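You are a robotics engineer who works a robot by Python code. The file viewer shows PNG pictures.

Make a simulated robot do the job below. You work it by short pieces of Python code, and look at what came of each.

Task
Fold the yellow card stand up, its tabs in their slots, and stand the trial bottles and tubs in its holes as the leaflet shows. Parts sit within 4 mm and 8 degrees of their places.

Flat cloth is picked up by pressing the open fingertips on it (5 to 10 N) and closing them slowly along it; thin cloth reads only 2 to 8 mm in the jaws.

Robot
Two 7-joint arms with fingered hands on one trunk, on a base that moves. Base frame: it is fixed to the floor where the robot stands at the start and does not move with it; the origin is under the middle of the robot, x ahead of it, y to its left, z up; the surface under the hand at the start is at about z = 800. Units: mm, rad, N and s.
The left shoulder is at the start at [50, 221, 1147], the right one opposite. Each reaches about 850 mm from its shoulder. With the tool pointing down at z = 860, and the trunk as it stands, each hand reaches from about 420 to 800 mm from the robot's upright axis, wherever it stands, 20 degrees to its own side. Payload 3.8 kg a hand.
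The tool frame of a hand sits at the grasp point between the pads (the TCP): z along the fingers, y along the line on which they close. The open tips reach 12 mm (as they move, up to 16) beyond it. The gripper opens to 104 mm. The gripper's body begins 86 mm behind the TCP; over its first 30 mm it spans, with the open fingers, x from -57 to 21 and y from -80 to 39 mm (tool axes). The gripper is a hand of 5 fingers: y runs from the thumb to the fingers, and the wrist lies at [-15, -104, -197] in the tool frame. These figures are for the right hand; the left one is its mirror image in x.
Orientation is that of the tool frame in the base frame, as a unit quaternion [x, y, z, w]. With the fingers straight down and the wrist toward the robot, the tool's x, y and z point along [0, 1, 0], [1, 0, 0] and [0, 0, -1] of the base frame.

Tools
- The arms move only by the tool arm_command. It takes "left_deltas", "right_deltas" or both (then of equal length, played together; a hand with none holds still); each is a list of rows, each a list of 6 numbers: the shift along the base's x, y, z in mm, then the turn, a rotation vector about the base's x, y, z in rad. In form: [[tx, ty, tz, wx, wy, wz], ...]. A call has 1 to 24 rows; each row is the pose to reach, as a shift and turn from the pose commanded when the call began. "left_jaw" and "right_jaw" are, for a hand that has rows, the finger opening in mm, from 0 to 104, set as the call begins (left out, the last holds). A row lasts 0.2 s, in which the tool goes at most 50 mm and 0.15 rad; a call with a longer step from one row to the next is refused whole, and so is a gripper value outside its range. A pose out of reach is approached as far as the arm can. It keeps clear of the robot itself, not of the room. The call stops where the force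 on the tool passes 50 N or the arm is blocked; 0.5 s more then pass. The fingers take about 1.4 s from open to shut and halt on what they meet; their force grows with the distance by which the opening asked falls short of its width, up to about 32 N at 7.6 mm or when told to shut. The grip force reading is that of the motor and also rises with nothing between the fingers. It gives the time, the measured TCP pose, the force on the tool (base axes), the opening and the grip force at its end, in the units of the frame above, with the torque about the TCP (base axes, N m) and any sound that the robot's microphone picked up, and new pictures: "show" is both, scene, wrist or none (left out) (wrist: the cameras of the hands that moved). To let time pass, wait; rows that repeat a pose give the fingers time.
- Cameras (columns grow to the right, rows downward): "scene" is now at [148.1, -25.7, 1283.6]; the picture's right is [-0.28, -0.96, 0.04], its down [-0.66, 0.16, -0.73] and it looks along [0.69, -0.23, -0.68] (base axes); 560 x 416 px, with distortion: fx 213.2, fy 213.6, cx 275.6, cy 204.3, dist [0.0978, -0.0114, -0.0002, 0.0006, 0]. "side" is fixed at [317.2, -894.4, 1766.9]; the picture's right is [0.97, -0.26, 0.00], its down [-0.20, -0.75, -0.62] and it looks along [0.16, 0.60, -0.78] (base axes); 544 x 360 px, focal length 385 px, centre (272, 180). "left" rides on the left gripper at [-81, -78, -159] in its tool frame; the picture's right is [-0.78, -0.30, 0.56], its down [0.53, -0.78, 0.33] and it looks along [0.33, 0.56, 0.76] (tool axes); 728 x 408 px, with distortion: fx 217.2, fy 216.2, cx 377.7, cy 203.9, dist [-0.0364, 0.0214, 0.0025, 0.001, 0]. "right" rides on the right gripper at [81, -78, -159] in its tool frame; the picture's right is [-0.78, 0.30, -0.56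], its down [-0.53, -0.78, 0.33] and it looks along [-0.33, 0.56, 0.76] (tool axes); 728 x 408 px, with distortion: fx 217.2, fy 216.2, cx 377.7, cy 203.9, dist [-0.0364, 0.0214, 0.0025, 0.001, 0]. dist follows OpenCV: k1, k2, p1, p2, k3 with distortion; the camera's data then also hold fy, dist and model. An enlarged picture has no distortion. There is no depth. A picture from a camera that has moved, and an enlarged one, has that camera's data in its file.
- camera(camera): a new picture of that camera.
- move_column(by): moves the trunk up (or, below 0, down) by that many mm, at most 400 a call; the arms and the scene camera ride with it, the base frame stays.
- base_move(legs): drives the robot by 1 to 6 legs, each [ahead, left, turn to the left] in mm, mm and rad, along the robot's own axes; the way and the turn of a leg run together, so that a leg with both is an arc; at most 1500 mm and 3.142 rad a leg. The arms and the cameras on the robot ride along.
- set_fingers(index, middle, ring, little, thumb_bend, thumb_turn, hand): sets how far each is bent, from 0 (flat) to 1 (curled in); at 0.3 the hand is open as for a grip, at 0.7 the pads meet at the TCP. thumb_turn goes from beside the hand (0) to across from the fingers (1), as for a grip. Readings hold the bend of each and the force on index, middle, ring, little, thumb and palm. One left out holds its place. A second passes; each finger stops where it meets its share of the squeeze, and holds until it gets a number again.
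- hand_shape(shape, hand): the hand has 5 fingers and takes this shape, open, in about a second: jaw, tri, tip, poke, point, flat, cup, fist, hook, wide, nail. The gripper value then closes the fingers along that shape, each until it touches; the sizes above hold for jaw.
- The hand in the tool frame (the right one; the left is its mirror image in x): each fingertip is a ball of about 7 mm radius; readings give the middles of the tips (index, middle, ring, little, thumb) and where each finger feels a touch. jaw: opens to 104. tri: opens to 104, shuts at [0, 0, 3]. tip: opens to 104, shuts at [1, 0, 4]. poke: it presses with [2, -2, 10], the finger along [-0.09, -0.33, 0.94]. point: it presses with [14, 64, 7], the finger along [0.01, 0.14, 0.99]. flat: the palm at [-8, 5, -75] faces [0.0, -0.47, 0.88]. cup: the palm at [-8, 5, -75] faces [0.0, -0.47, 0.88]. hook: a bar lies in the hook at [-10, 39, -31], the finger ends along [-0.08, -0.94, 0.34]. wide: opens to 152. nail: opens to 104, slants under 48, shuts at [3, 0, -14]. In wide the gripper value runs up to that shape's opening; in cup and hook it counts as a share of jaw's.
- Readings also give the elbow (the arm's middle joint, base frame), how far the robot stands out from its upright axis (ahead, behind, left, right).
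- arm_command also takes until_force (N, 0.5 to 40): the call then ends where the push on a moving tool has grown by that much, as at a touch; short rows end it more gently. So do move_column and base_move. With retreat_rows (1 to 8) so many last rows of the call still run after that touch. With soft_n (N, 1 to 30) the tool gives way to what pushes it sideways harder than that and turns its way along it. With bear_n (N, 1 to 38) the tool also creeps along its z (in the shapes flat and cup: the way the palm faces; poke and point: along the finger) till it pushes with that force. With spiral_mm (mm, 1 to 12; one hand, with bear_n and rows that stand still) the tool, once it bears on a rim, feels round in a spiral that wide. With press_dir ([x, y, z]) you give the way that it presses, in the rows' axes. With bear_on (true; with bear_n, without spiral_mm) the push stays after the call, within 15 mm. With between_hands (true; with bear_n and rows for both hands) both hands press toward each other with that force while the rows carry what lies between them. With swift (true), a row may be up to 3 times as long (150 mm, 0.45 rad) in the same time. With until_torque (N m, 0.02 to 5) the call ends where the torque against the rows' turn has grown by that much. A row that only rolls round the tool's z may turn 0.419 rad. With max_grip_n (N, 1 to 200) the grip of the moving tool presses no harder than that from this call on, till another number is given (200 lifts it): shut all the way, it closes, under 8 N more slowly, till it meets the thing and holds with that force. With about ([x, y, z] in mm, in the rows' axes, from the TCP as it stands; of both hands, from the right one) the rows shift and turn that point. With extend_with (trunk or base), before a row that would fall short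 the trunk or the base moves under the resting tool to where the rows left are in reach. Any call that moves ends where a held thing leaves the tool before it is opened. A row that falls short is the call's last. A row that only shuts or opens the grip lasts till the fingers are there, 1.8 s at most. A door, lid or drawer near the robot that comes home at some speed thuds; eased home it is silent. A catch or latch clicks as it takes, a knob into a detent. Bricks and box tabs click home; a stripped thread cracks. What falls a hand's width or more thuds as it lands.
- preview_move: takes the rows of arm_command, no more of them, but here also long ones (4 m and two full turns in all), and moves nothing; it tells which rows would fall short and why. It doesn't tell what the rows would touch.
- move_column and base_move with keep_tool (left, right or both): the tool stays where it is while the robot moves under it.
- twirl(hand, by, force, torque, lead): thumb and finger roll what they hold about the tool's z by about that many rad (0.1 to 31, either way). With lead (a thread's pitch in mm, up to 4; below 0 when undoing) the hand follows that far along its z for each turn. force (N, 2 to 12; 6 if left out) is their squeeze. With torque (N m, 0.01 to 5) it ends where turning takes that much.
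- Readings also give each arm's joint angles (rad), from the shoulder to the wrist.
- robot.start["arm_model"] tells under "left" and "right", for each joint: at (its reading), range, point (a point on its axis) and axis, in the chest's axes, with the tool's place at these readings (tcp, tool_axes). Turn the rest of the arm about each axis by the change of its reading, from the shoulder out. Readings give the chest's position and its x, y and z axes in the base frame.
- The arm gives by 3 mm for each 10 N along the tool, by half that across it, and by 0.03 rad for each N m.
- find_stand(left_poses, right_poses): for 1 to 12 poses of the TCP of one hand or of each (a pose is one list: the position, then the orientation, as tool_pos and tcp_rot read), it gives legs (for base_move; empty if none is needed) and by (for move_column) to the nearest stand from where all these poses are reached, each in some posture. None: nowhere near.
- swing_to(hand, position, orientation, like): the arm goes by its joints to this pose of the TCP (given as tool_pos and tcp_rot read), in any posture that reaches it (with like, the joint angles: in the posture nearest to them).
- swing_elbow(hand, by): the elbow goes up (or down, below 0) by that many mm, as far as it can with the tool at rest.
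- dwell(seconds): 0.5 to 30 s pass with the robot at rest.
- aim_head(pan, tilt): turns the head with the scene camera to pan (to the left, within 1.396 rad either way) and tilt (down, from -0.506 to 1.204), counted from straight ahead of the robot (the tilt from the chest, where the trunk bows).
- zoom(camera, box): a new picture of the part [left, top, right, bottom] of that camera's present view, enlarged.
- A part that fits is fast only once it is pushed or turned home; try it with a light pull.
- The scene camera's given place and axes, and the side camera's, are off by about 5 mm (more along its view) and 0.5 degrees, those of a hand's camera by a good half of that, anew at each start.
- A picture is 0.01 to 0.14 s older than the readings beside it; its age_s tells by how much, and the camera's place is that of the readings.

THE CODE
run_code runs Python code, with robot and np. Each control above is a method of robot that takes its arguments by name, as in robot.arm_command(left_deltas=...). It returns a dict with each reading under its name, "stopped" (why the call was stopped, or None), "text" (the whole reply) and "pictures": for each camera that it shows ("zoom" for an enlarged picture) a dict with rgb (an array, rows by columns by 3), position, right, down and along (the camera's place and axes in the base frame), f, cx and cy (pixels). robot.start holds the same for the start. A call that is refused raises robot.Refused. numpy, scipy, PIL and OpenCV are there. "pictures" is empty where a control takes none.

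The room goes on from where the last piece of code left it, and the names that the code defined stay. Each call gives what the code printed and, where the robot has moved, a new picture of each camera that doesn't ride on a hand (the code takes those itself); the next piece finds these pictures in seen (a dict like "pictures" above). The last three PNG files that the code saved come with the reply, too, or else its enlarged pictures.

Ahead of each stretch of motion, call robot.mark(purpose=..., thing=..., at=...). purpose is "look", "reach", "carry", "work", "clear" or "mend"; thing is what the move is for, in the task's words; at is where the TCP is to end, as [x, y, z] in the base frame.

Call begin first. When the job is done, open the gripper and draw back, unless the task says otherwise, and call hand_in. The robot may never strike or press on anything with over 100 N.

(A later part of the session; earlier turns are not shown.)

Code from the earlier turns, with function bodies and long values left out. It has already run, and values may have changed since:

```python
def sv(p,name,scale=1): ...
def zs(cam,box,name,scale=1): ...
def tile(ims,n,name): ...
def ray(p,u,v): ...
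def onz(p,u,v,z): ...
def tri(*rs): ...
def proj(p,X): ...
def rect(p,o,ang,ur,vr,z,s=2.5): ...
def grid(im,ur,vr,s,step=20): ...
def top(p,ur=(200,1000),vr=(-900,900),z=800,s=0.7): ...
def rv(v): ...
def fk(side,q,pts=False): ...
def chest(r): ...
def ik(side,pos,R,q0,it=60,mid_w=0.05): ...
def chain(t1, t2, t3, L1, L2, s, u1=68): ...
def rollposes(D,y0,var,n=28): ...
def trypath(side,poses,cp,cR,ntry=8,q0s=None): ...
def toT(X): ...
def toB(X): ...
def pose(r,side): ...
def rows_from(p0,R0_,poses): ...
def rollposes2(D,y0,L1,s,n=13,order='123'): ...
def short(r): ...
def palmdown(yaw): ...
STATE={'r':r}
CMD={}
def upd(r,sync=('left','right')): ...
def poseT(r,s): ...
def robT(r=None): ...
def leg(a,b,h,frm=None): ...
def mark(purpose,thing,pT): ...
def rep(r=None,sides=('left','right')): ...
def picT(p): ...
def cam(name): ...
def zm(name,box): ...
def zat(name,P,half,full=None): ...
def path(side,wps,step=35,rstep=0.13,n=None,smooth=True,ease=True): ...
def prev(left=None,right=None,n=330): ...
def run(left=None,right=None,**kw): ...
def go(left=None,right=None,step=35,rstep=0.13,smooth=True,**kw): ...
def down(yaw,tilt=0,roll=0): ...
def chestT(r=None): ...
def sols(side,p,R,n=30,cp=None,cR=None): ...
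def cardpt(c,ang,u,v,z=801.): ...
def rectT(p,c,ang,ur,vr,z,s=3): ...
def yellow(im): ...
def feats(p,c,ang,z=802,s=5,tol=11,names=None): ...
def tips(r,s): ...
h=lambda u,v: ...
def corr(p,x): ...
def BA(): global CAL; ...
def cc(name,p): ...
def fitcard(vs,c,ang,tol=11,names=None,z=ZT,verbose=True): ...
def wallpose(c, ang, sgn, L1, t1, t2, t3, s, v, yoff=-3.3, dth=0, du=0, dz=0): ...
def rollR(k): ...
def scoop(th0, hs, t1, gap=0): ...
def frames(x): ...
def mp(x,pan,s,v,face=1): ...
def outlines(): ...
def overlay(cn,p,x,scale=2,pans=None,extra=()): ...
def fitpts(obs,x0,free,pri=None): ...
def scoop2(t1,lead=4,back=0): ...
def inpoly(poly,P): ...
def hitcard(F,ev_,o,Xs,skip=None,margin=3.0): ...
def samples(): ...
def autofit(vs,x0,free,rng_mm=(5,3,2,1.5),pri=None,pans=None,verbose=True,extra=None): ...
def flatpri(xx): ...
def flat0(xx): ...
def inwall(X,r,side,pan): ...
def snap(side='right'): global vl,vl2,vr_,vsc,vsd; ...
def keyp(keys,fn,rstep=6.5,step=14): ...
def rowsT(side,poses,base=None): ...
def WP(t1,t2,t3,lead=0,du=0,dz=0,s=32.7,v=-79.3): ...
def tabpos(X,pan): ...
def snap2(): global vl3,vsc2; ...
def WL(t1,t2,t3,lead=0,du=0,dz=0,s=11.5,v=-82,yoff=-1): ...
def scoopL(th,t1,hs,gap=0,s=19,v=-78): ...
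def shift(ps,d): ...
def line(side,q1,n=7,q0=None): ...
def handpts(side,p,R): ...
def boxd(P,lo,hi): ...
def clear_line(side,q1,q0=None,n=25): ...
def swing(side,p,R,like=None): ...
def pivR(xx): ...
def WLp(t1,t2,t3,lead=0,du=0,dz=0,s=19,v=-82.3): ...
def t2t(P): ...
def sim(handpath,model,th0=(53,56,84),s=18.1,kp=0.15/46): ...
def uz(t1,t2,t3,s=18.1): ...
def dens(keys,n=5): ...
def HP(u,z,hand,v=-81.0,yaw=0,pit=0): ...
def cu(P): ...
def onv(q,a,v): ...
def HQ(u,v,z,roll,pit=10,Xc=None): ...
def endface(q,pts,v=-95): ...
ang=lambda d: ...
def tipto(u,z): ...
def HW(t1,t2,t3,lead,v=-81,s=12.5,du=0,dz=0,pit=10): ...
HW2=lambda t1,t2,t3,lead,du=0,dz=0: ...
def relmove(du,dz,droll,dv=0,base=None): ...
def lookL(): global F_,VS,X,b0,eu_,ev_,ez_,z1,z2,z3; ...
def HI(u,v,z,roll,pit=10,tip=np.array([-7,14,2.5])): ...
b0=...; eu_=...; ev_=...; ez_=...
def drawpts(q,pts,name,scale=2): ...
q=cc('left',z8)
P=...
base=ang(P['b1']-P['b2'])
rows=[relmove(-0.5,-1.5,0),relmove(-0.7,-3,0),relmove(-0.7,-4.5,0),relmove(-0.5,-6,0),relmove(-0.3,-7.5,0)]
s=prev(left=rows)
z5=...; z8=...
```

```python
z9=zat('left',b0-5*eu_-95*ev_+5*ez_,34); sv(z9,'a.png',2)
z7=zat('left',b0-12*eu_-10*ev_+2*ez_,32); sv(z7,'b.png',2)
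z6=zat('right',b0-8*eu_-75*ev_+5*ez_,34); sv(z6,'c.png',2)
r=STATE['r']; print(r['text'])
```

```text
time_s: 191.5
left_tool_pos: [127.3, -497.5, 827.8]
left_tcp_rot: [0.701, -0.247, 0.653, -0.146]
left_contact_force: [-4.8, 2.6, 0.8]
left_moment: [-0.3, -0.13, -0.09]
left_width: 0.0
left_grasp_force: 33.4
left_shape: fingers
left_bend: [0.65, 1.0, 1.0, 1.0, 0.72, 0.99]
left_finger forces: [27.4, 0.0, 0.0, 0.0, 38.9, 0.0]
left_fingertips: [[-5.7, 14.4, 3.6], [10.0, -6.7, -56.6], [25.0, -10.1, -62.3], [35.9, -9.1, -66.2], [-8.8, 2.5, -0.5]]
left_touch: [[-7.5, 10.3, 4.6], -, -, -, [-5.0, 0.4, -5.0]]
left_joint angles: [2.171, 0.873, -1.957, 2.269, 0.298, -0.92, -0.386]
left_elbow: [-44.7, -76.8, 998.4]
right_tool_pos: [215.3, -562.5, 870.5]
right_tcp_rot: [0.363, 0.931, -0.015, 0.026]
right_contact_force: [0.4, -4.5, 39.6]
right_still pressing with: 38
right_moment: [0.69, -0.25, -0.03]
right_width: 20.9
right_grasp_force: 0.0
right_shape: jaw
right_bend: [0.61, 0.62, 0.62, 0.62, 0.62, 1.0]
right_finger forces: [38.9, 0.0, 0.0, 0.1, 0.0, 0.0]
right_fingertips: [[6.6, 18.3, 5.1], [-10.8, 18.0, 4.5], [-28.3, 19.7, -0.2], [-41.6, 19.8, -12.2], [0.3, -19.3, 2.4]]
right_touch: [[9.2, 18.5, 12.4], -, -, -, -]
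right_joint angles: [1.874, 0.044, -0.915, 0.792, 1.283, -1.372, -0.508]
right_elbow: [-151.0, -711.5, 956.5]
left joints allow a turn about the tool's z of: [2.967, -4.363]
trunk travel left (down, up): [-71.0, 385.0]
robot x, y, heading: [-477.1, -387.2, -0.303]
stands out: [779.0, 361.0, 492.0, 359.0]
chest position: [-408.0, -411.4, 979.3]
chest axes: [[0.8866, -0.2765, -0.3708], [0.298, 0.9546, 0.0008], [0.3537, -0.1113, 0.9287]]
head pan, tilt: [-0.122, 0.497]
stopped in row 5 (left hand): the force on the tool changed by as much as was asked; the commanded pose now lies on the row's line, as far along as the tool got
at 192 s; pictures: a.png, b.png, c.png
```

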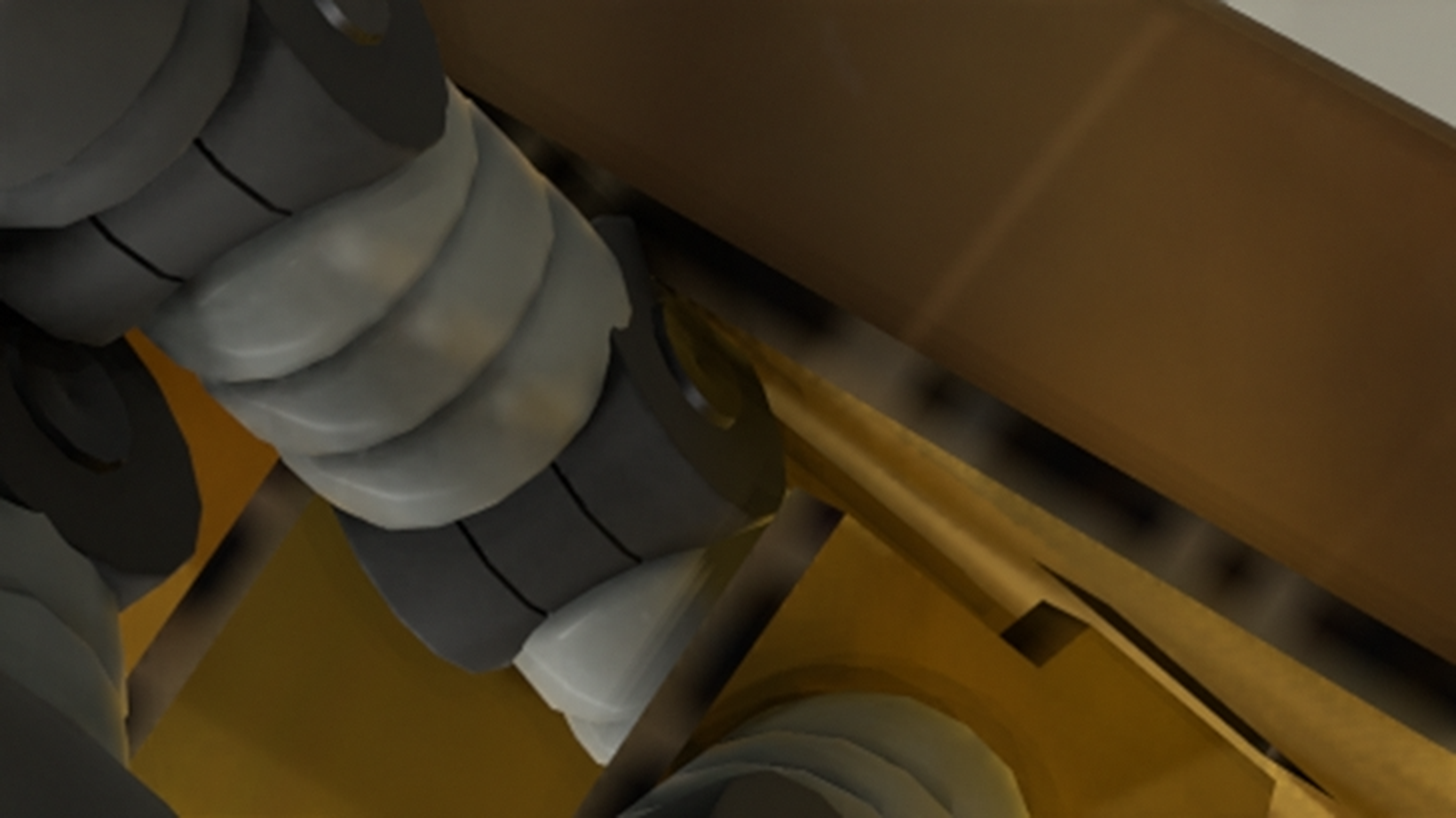

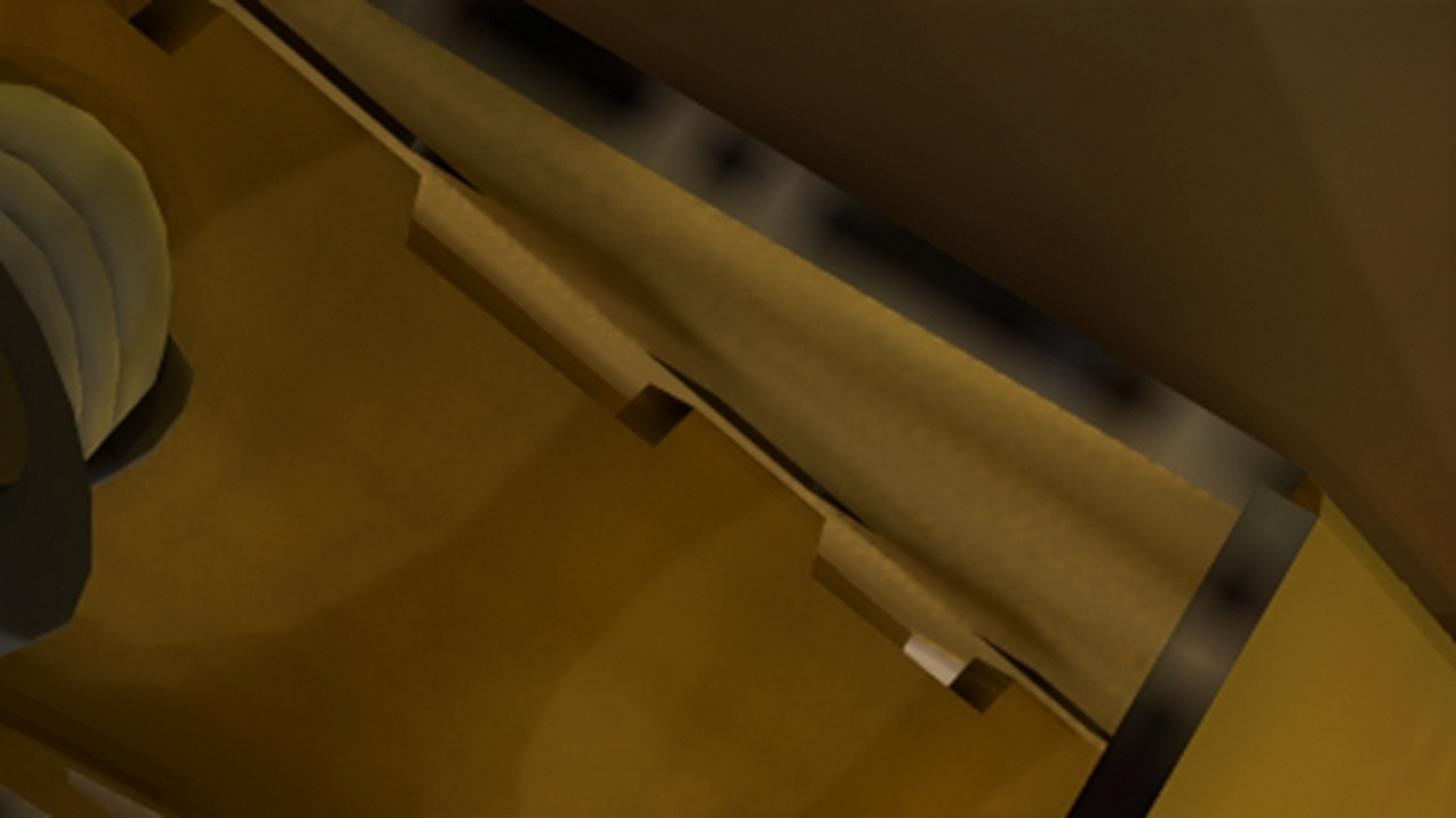

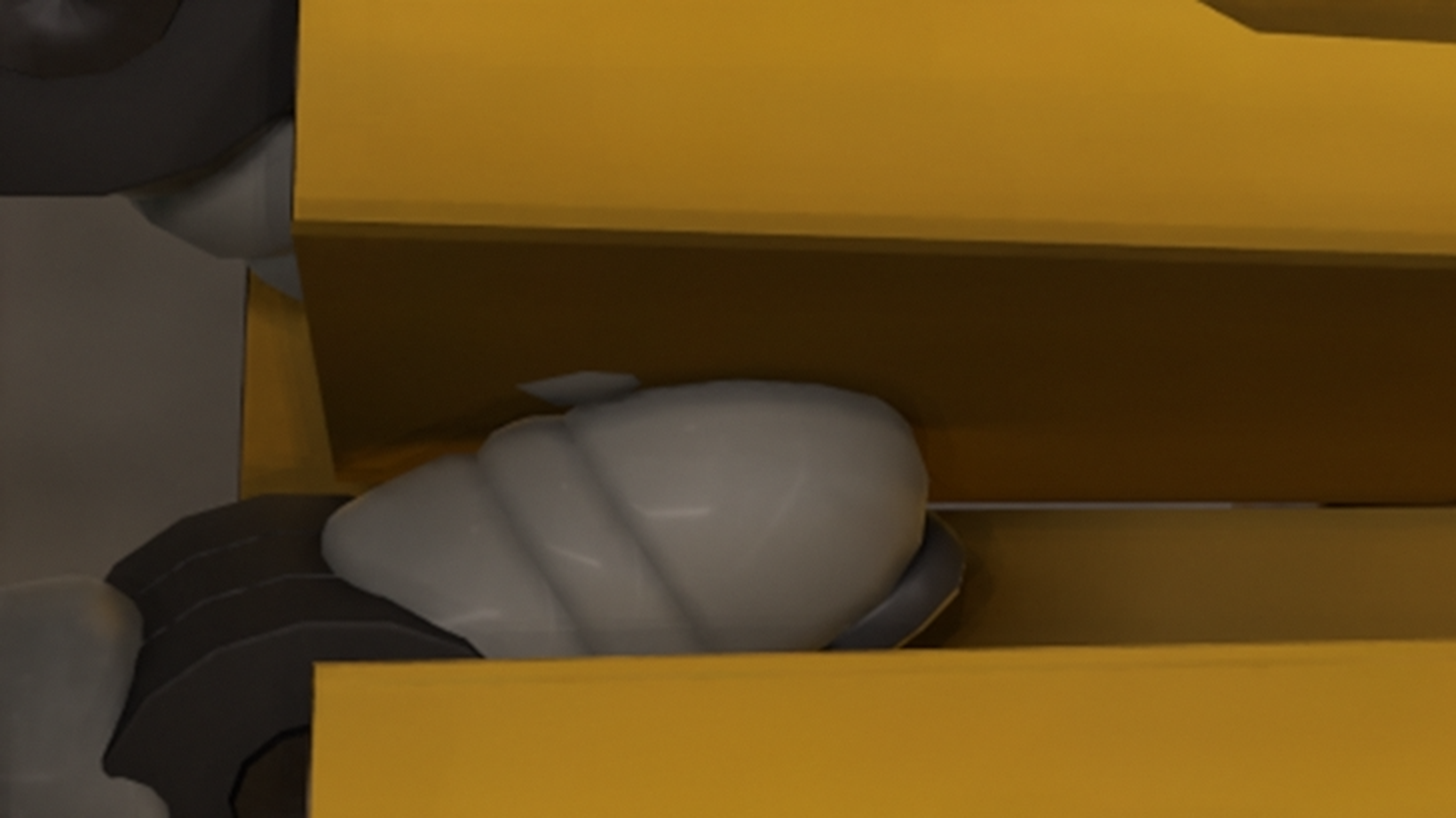

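```python
rows=[relmove(-0.5,-1.0,-2),relmove(-1.0,-2.2,-4.5)]
s=prev(left=rows); print(s)
def chk():
    global z5,z8,z7
    z5=zat('right',b0-12*eu_-25*ev_+2*ez_,45); z8=zat('left',b0-42*eu_-95*ev_+14*ez_,66); z7=zat('left',b0-12*eu_-10*ev_+2*ez_,32)
    sv(z8,'a.png',2); sv(z5,'b.png',2); sv(z7,'c.png',2)
def snd(r): print([l for l in r['text'].split('\n') if any(w in l for w in ('sound','click','thud','heard'))])
if s=='ok':
    r=run(left=rows,until_force=10); rep(r,('left',)); print(r.get('left_touch')); snd(r); chk()
```

```text
ok
t 192.5 stopped None robT [-334.07 -515.78    0.01] chest [-407.9, -411.8, 979.5] [ 0.89 -0.28 -0.37]
  left pT [ 274.45 -431.09  825.7 ] z [ 0.98  0.18 -0.12] y [ 0.11 -0.88 -0.47] F [-3.8 -0.6  2.2] M [-0.21 -0.13 -0.07] w 0.0 g 31.4 ff [29.5, 0.0, 0.1, 0.0, 33.7, 0.0] 
    q [2.136, 0.911, -1.939, 2.278, 0.244, -0.88, -0.332] elbow [-23.83 -77.77 988.2 ]
[[-7.2, 12.0, 5.1], None, None, None, [-3.9, 3.0, -4.2]]
[]
at 192 s; pictures: scene, side, a.png, b.png, c.png
```

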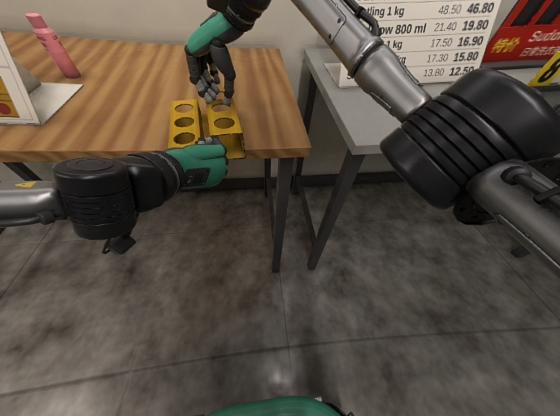

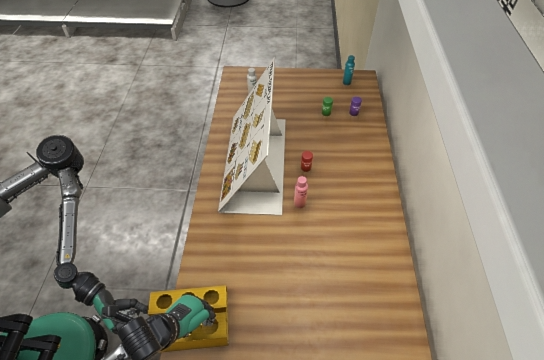

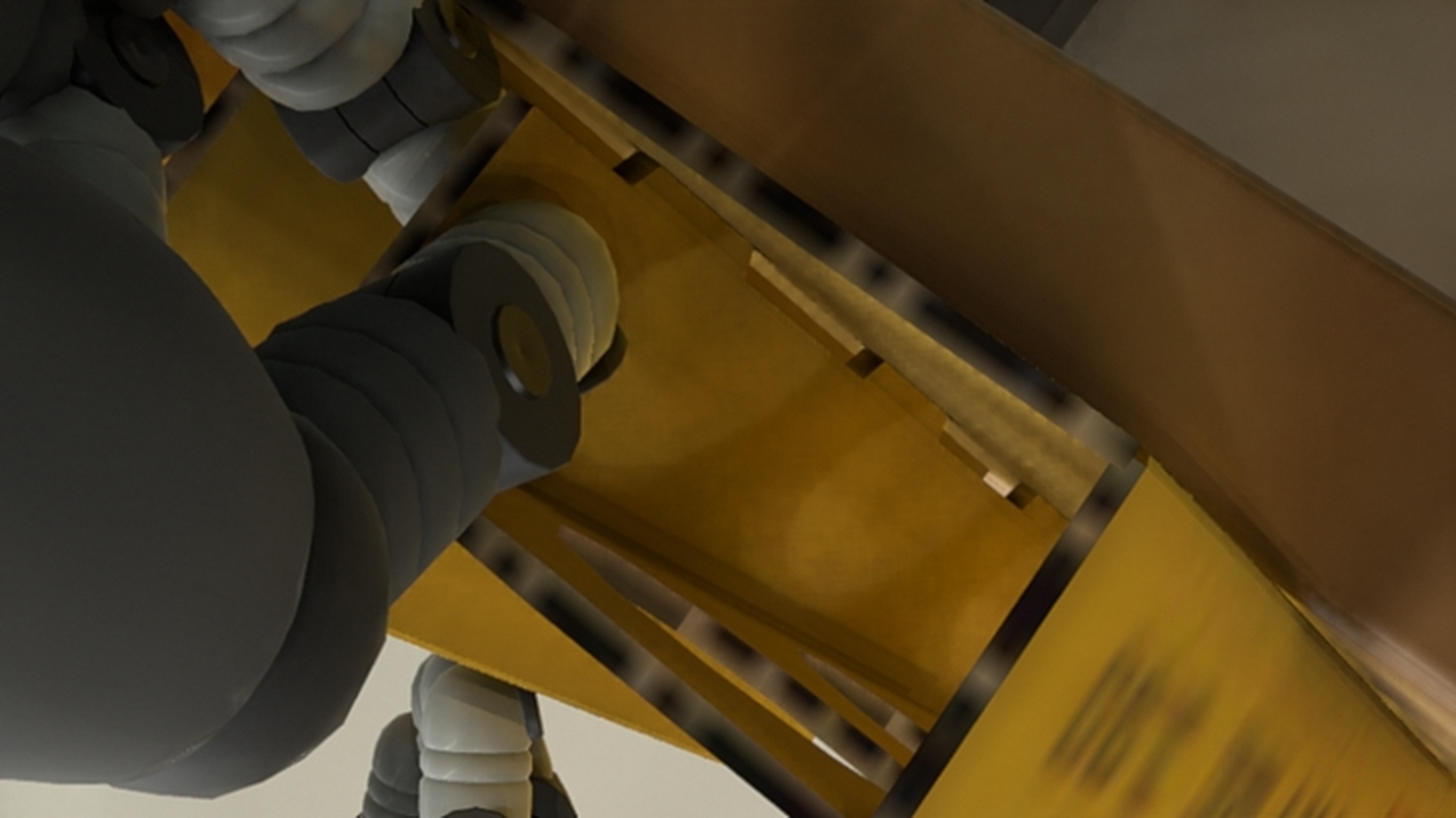

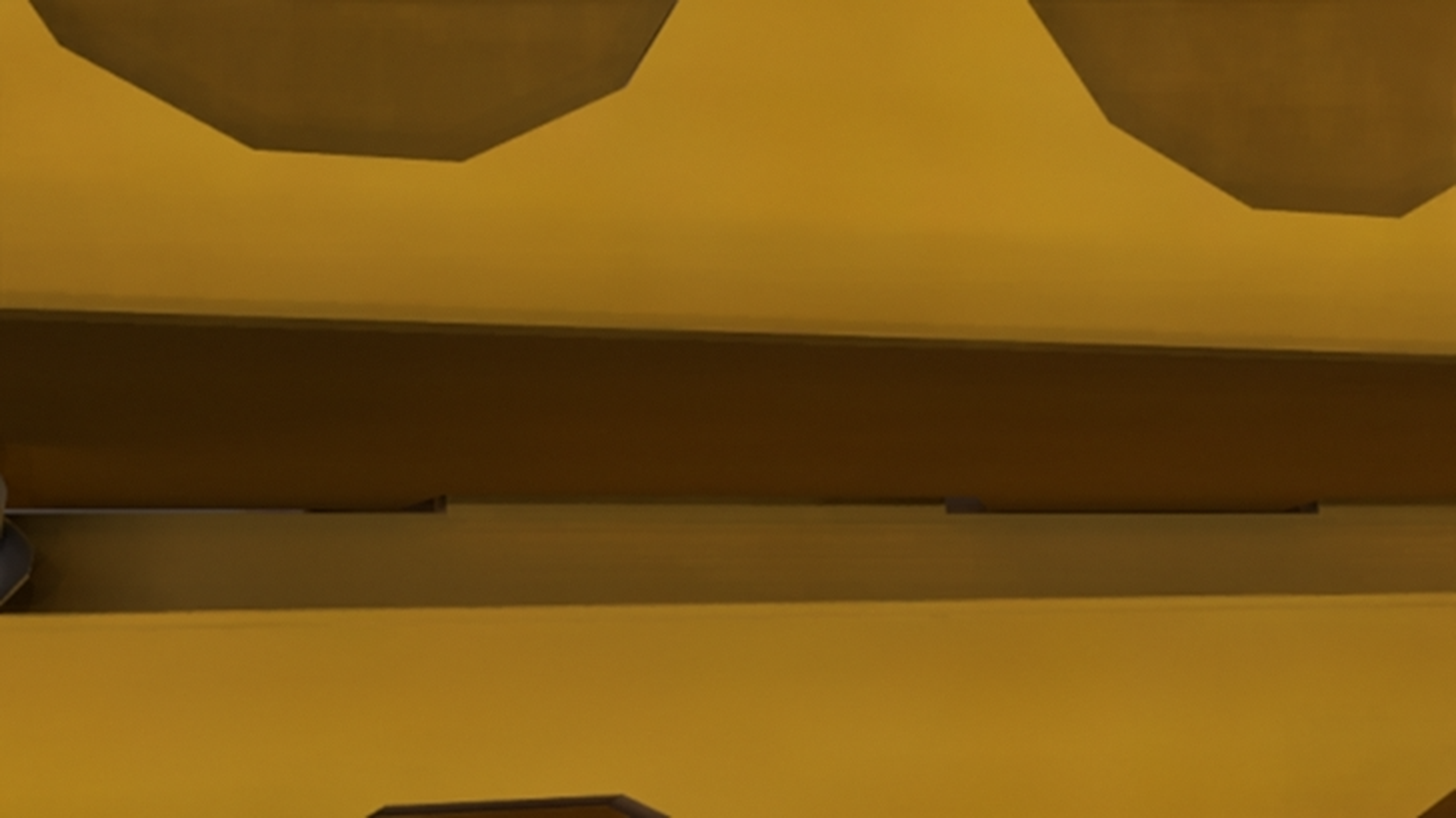

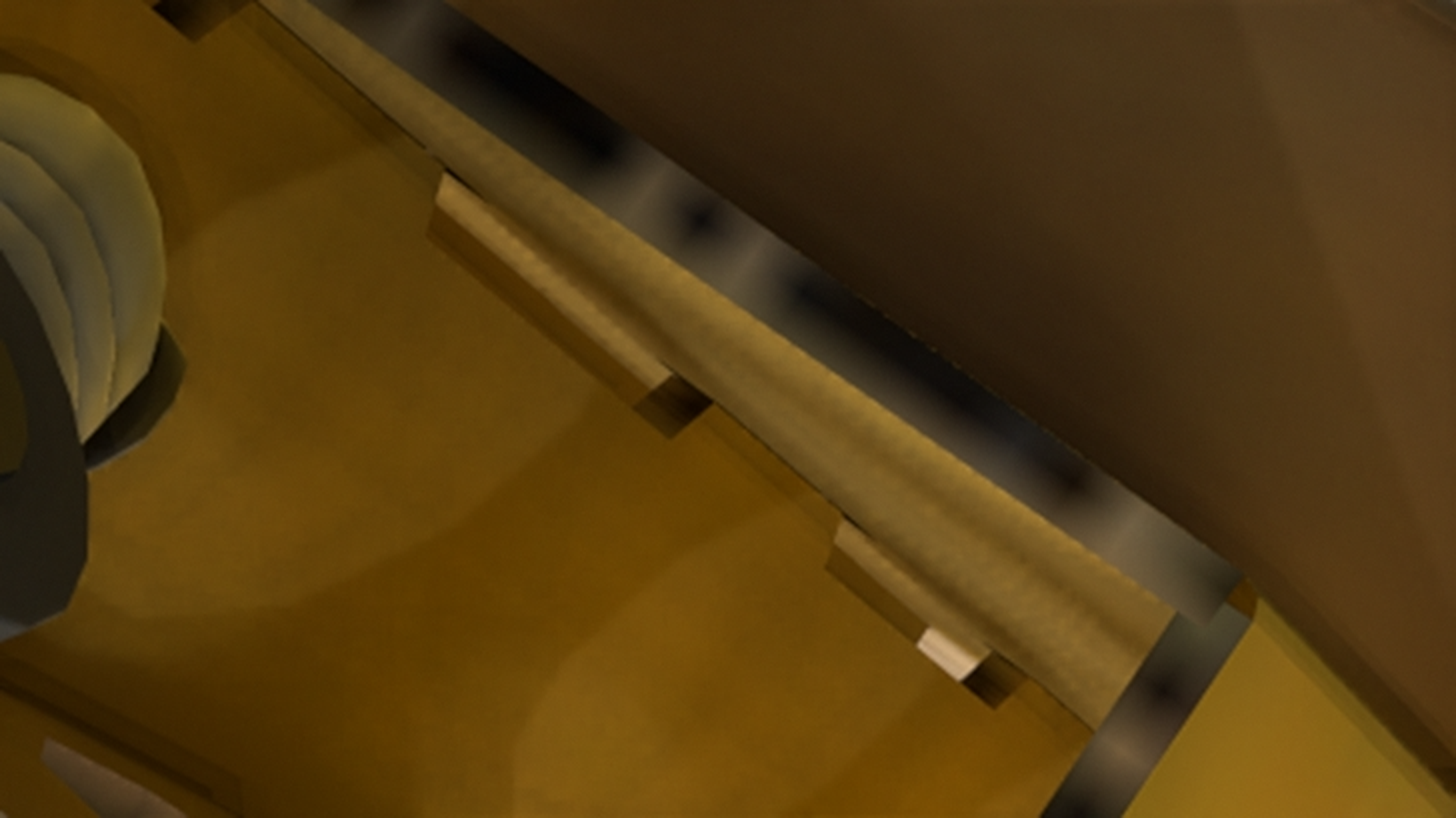

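```python
def angles(z,b1,b2,o1,o2,t1,t2,sh,w2):
    q=cc('left',z); f=lambda a,v=-95: onv(q,h(*a),v)[[0,2]]
    B1,B2,O1,O2,T1,T2=[f(a) for a in (b1,b2,o1,o2,t1,t2)]; S,W=f(sh,-92),f(w2,-92)
    base=ang(B1-B2); base=(base+180)%360-180
    print('base %.1f L1 %.1f L2 %.1f L3 %.1f'%(base,ang(O2-O1)-base,ang(T2-T1)-base,ang(S-W)-base), 'shoulder above base %.1f'%(S[1]-np.interp(S[0],[B1[0],B2[0]],[B1[1],B2[1]])), 'sh u from outer %.1f'%(S[0]-O1[0]))
angles(z8,(1107,463),(640,150),(1147,463),(906,812),(722,762),(457,541),(531,110),(452,212))
```

```text
base -1.8 L1 90.2 L2 179.0 L3 272.4 shoulder above base 2.3 sh u from outer 54.8
at 192 s; pictures: none, as the robot has not moved
```

```python
rows=[relmove(0.2,-1.5,-2.5),relmove(0.5,-3,-5),relmove(0.9,-4.5,-7.5)]
s=prev(left=rows); print(s)
if s=='ok':
    r=run(left=rows,until_force=9); rep(r,('left',)); print(r.get('left_touch')); snd(r); chk()
```

```text
ok
t 193.5 stopped None robT [-334.1  -515.68    0.01] chest [-408.2, -411.1, 979.5] [ 0.89 -0.28 -0.37]
  left pT [ 273.41 -430.8   823.1 ] z [ 0.98  0.17 -0.12] y [ 0.12 -0.93 -0.35] F [-3.28  1.67  6.6 ] M [-0.23  0.03 -0.19] w 0.0 g 25.3 ff [28.2, 0.1, 0.0, 0.1, 22.2, 0.0] 
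    q [2.046, 0.963, -1.899, 2.283, 0.093, -0.824, -0.199] elbow [-36.64 -69.42 969.8 ]
   heard click, click, click
[[-6.8, 10.2, 5.4], None, None, None, [-4.0, 7.2, -2.0]]
['heard: click, click, click']
at 193 s; pictures: scene, side, a.png, b.png, c.png
```

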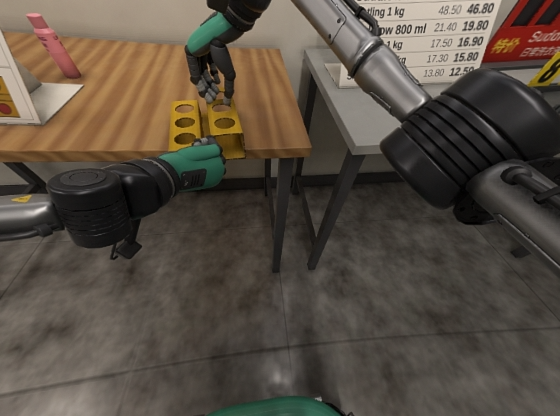

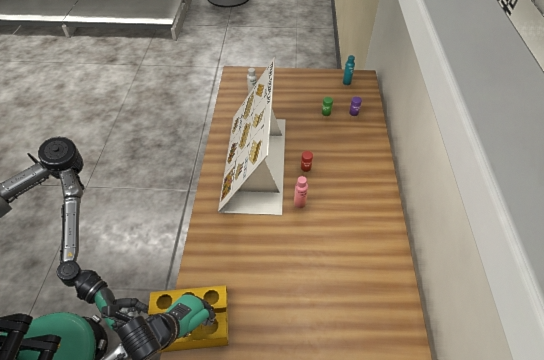

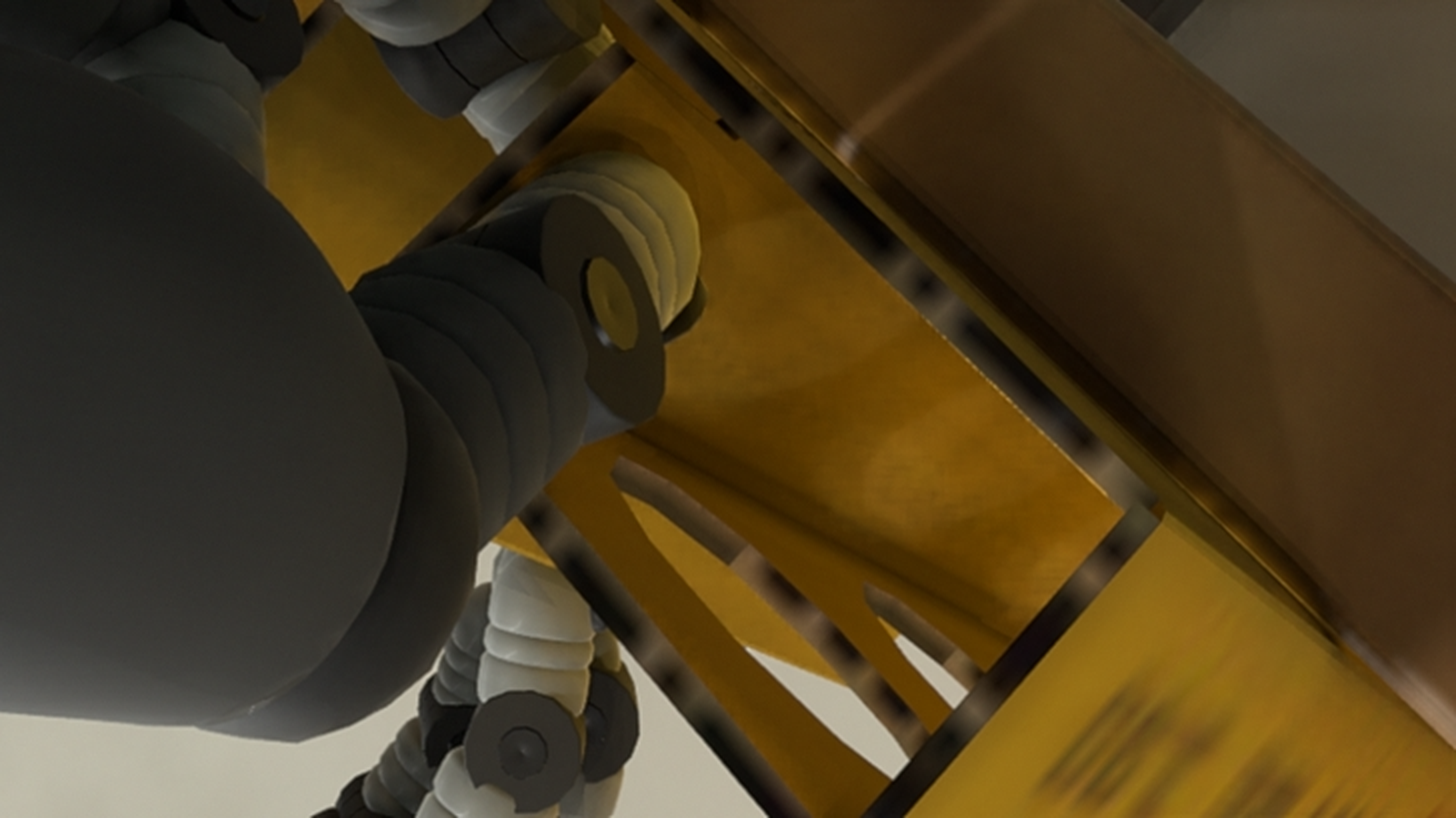

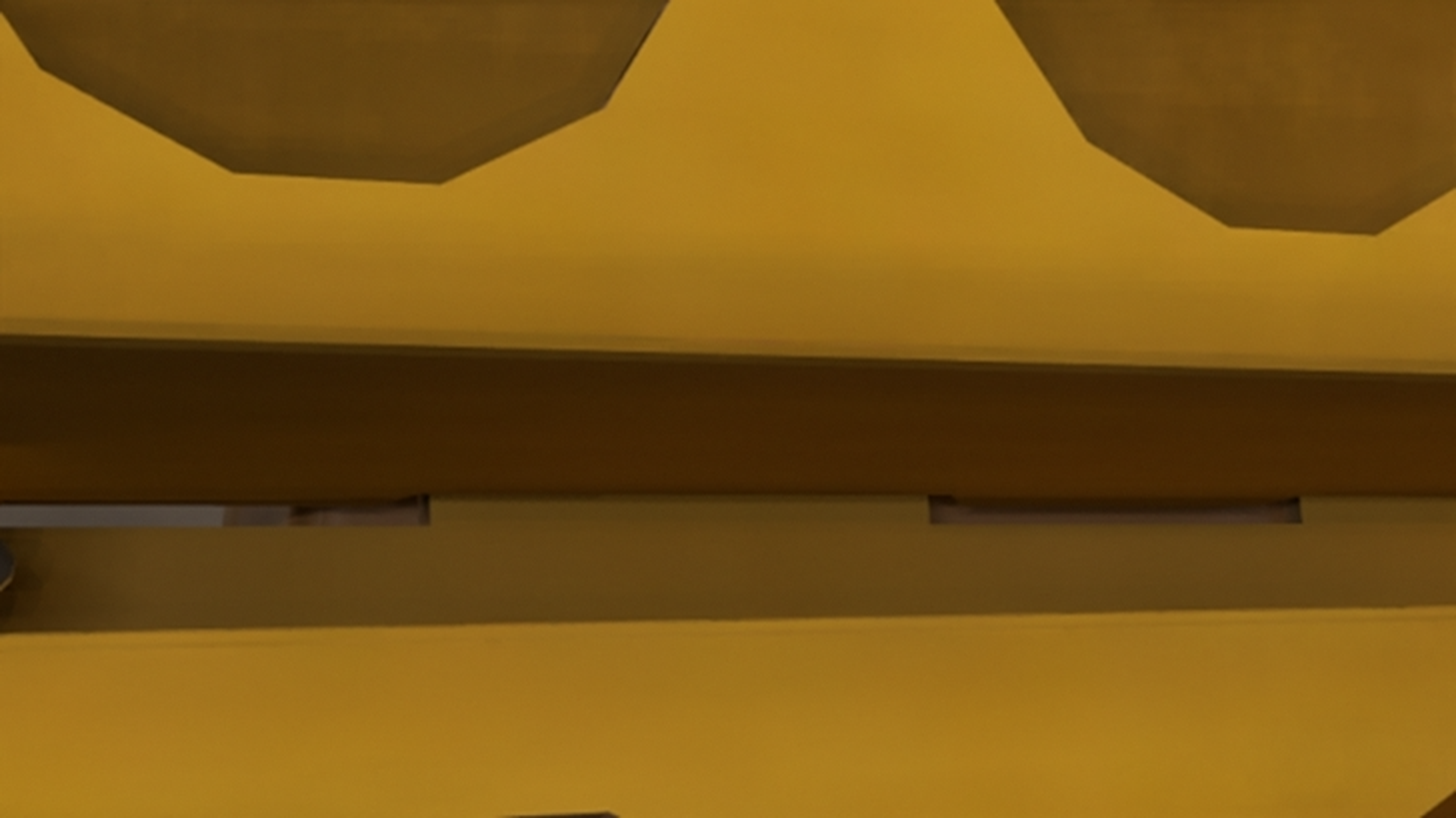

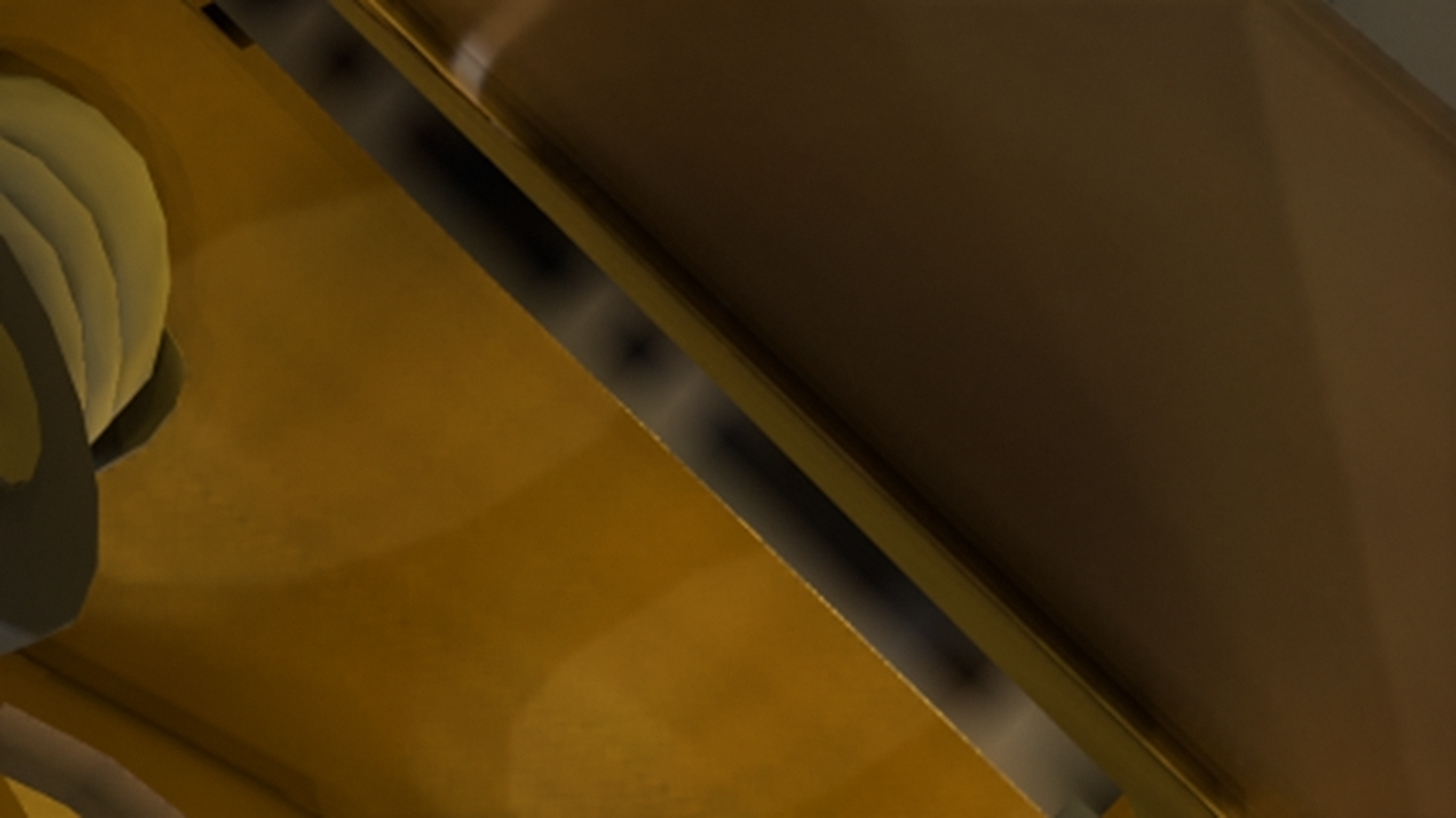

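```python
angles(z8,(1122,510),(660,60),(1162,520),(905,815),(765,812),(520,518),(635,62),(480,215))
print(CMD['left'], poseT(STATE['r'],'left')[0])
p,R=CMD['left']; y=R[:,1]; print('roll', np.degrees(np.arctan2(-(y@eu_)*-1, -(y@ez_))))
for ro in (265,288): print(ro,HQ(-20,-81,21,ro,8))
```

```text
base -0.9 L1 88.3 L2 179.0 L3 273.4 shoulder above base 1.7 sh u from outer 53.8
(array([ 274.46, -431.46,  820.45]), array([[ 0.16,  0.12,  0.98],
       [-0.32, -0.93,  0.17],
       [ 0.93, -0.34, -0.11]])) [ 273.41 -430.8   823.1 ]
roll 70.18074500556355
265 (array([ 273.4 , -428.22,  823.1 ]), array([[ 0.12,  0.16,  0.98],
       [ 0.11, -0.98,  0.14],
       [ 0.99,  0.09, -0.14]]))
288 (array([ 273.4 , -428.22,  823.1 ]), array([[ 0.18,  0.09,  0.98],
       [-0.29, -0.95,  0.14],
       [ 0.94, -0.31, -0.14]]))
at 193 s; pictures: none, as the robot has not moved
```

```python
rows=[relmove(0.2,0.5,-6),relmove(0.4,1.0,-12),relmove(0.6,1.4,-18),relmove(0.8,1.8,-23)]
s=prev(left=rows); print(s)
if s=='ok':
    mark('clear','low tier of the card stand',HQ(-27,-113,24,265,9.5)[0])
    r=run(left=rows); rep(r,('left',)); print(r.get('left_touch'), r['left_bend'], r['left_fingertips']); snd(r)
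    z5=zat('right',b0-12*eu_-55*ev_+2*ez_,55); z8=zat('left',b0-35*eu_-95*ev_+14*ez_,80)
    sv(z8,'a.png',1.5); sv(z5,'b.png',1.5)
```

```text
ok
t 194.6 stopped None robT [-334.07 -515.78    0.01] chest [-407.3, -410.4, 980.9] [ 0.89 -0.28 -0.37]
  left pT [ 274.17 -425.71  819.  ] z [ 0.98  0.12 -0.13] y [ 0.12 -0.99  0.04] F [-1.99 -0.33 -0.3 ] M [-0.13 -0.06 -0.11] w 0.0 g 15.7 ff [15.4, 0.1, 0.0, 0.1, 15.8, 0.0] 
    q [1.754, 1.061, -1.745, 2.265, -0.412, -0.705, 0.326] elbow [-61.5  -53.42 927.6 ]
[[-7.5, 11.4, 3.8], None, None, None, [-0.2, 8.5, -1.7]] [0.63, 1.0, 1.0, 1.0, 0.72, 1.0] [[-6.8, 15.7, 4.7], [10.0, -6.7, -56.6], [25.0, -10.1, -62.3], [35.9, -9.1, -66.2], [-0.4, 2.7, -1.5]]
[]
at 195 s; pictures: scene, side, a.png, b.png
```

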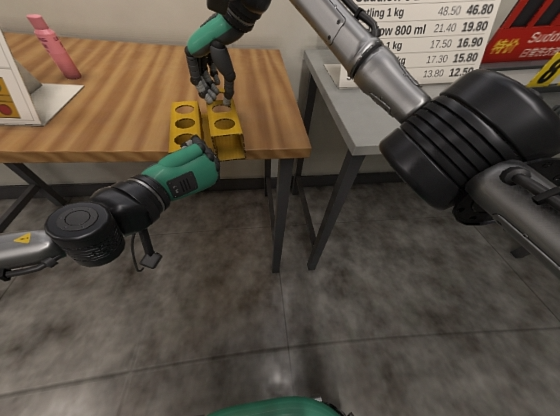

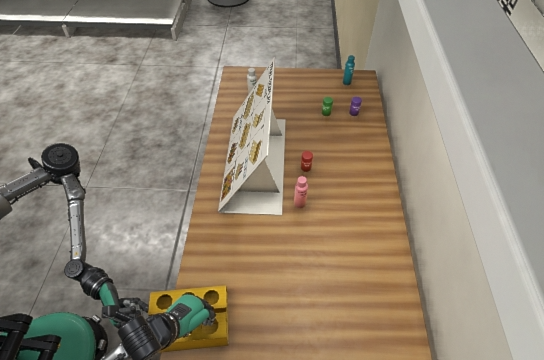

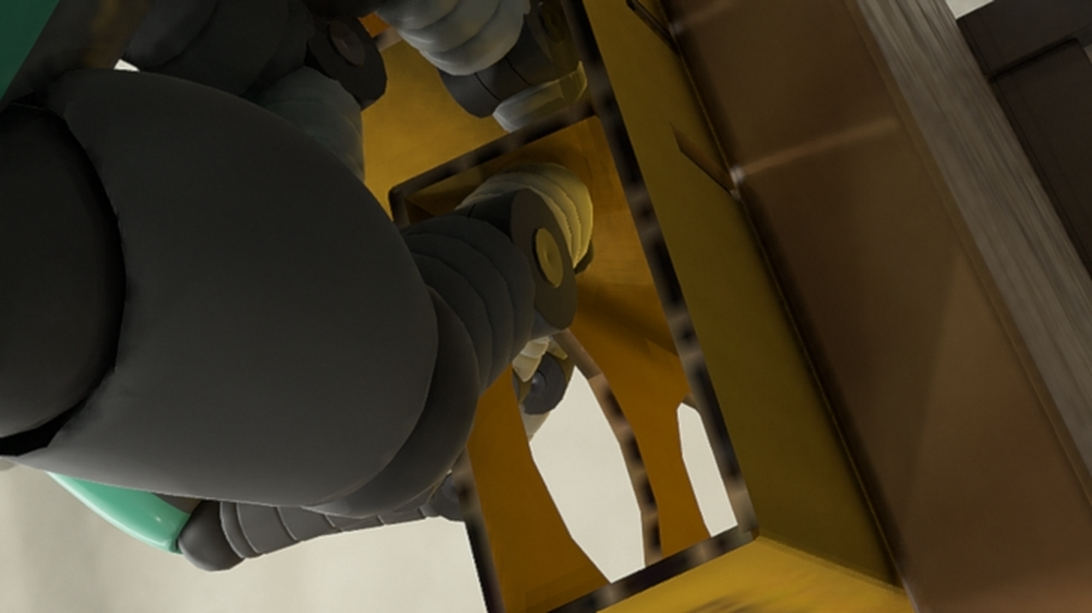

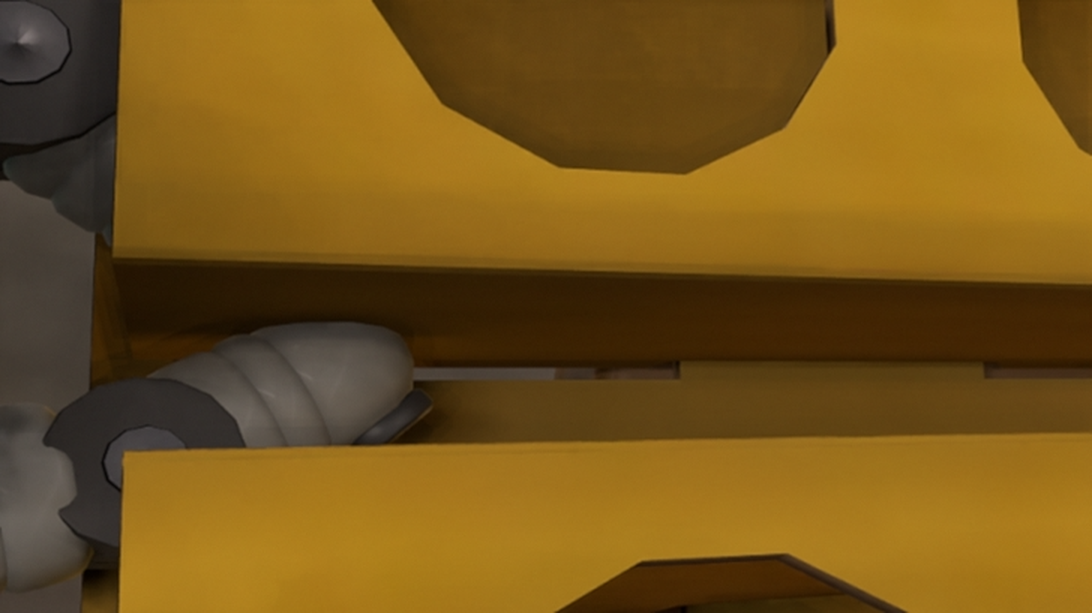

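```python
base_=CMD['left']
rows=[relmove(0,1.5,0),relmove(0,3.0,0),relmove(0,3.0,0)]
if prev(left=rows)=='ok':
    mark('work','light pull on the low tier tabs',rows[-1][0])
    r=run(left=rows); rep(r,('left',)); snd(r)
    z5=zat('right',b0-12*eu_-55*ev_+2*ez_,55); sv(z5,'b.png',1.5)
```

```text
off left [ 0.88  1.8  -3.96] 0.0248068722541712
t 195.5 stopped None robT [-334.1  -515.68    0.01] chest [-407.1, -410.2, 980.8] [ 0.89 -0.28 -0.37]
  left pT [ 274.92 -426.73  818.8 ] z [ 0.98  0.12 -0.13] y [ 0.13 -0.99  0.04] F [-2.62  0.3  -3.5 ] M [-0.11 -0.07 -0.12] w 0.4 g 15.3 ff [14.3, 0.0, 0.1, 0.0, 16.1, 0.0] 
    q [1.758, 1.059, -1.745, 2.267, -0.401, -0.71, 0.319] elbow [-58.09 -54.2  928.1 ]
[]
at 196 s; pictures: scene, side, b.png
```

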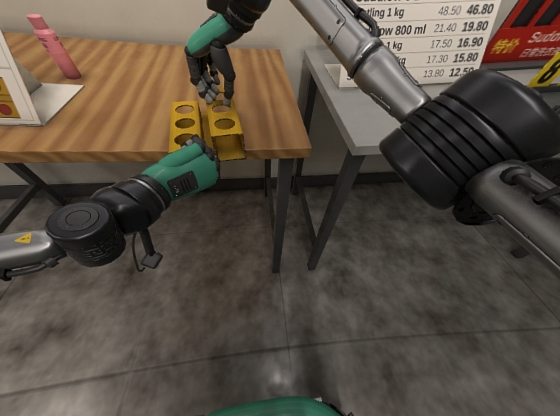

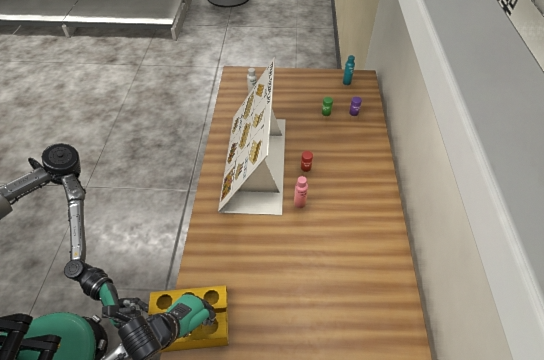

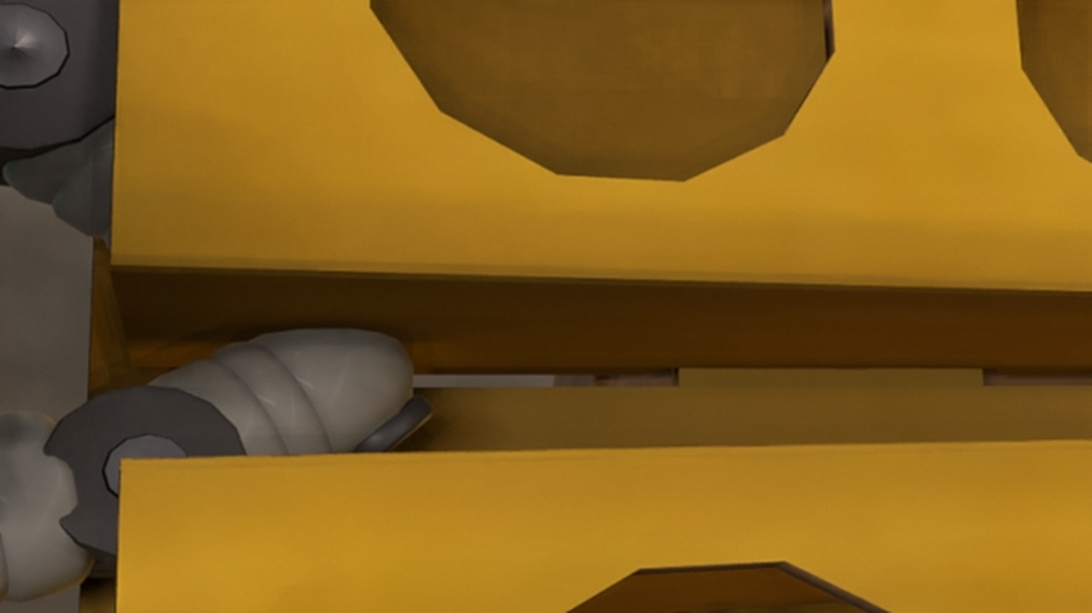

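```python
mark('clear','low tier of the card stand',HQ(-27,-113,24,265,9.5)[0])
rows=[relmove(0,-2.5,0)]
r=run(left=rows)
r=upd(robot.set_fingers(index=0.60,thumb_bend=0.69,thumb_turn=0.97,hand='left'),sync=())
rep(r,('left',)); print(r['left_bend'],r['left_fingertips']); snd(r)
print('cu TCP',cu(poseT(r,'left')[0]),'cmd',cu(CMD['left'][0]))
z5=zat('right',b0-12*eu_-55*ev_+2*ez_,55); z8=zat('left',b0-35*eu_-95*ev_+14*ez_,80)
sv(z8,'a.png',1.5); sv(z5,'b.png',1.5)
```

```text
t 197.5 stopped None robT [-334.04 -515.87    0.01] chest [-407.3, -410.9, 980.9] [ 0.89 -0.28 -0.37]
  left pT [ 275.27 -427.14  819.3 ] z [ 0.98  0.12 -0.13] y [ 0.13 -0.99  0.04] F [ 1.31 -1.78  0.1 ] M [-0.03 -0.02  0.01] w 5.4 g 0.3 ff [2.1, 0.1, 0.0, 0.0, 0.0, 0.0] 
    q [1.758, 1.056, -1.744, 2.264, -0.401, -0.71, 0.318] elbow [-60.69 -54.63 926.7 ]
[0.61, 1.0, 1.0, 1.0, 0.76, 1.0] [[-8.4, 17.2, 4.4], [10.0, -6.7, -56.6], [25.0, -10.1, -62.3], [35.9, -9.1, -66.2], [-3.4, -2.0, -0.1]]
[]
cu TCP [-20.79 -79.    17.2 ] cmd [-19.6  -80.41  18.16]
at 198 s; pictures: scene, side, a.png, b.png
```

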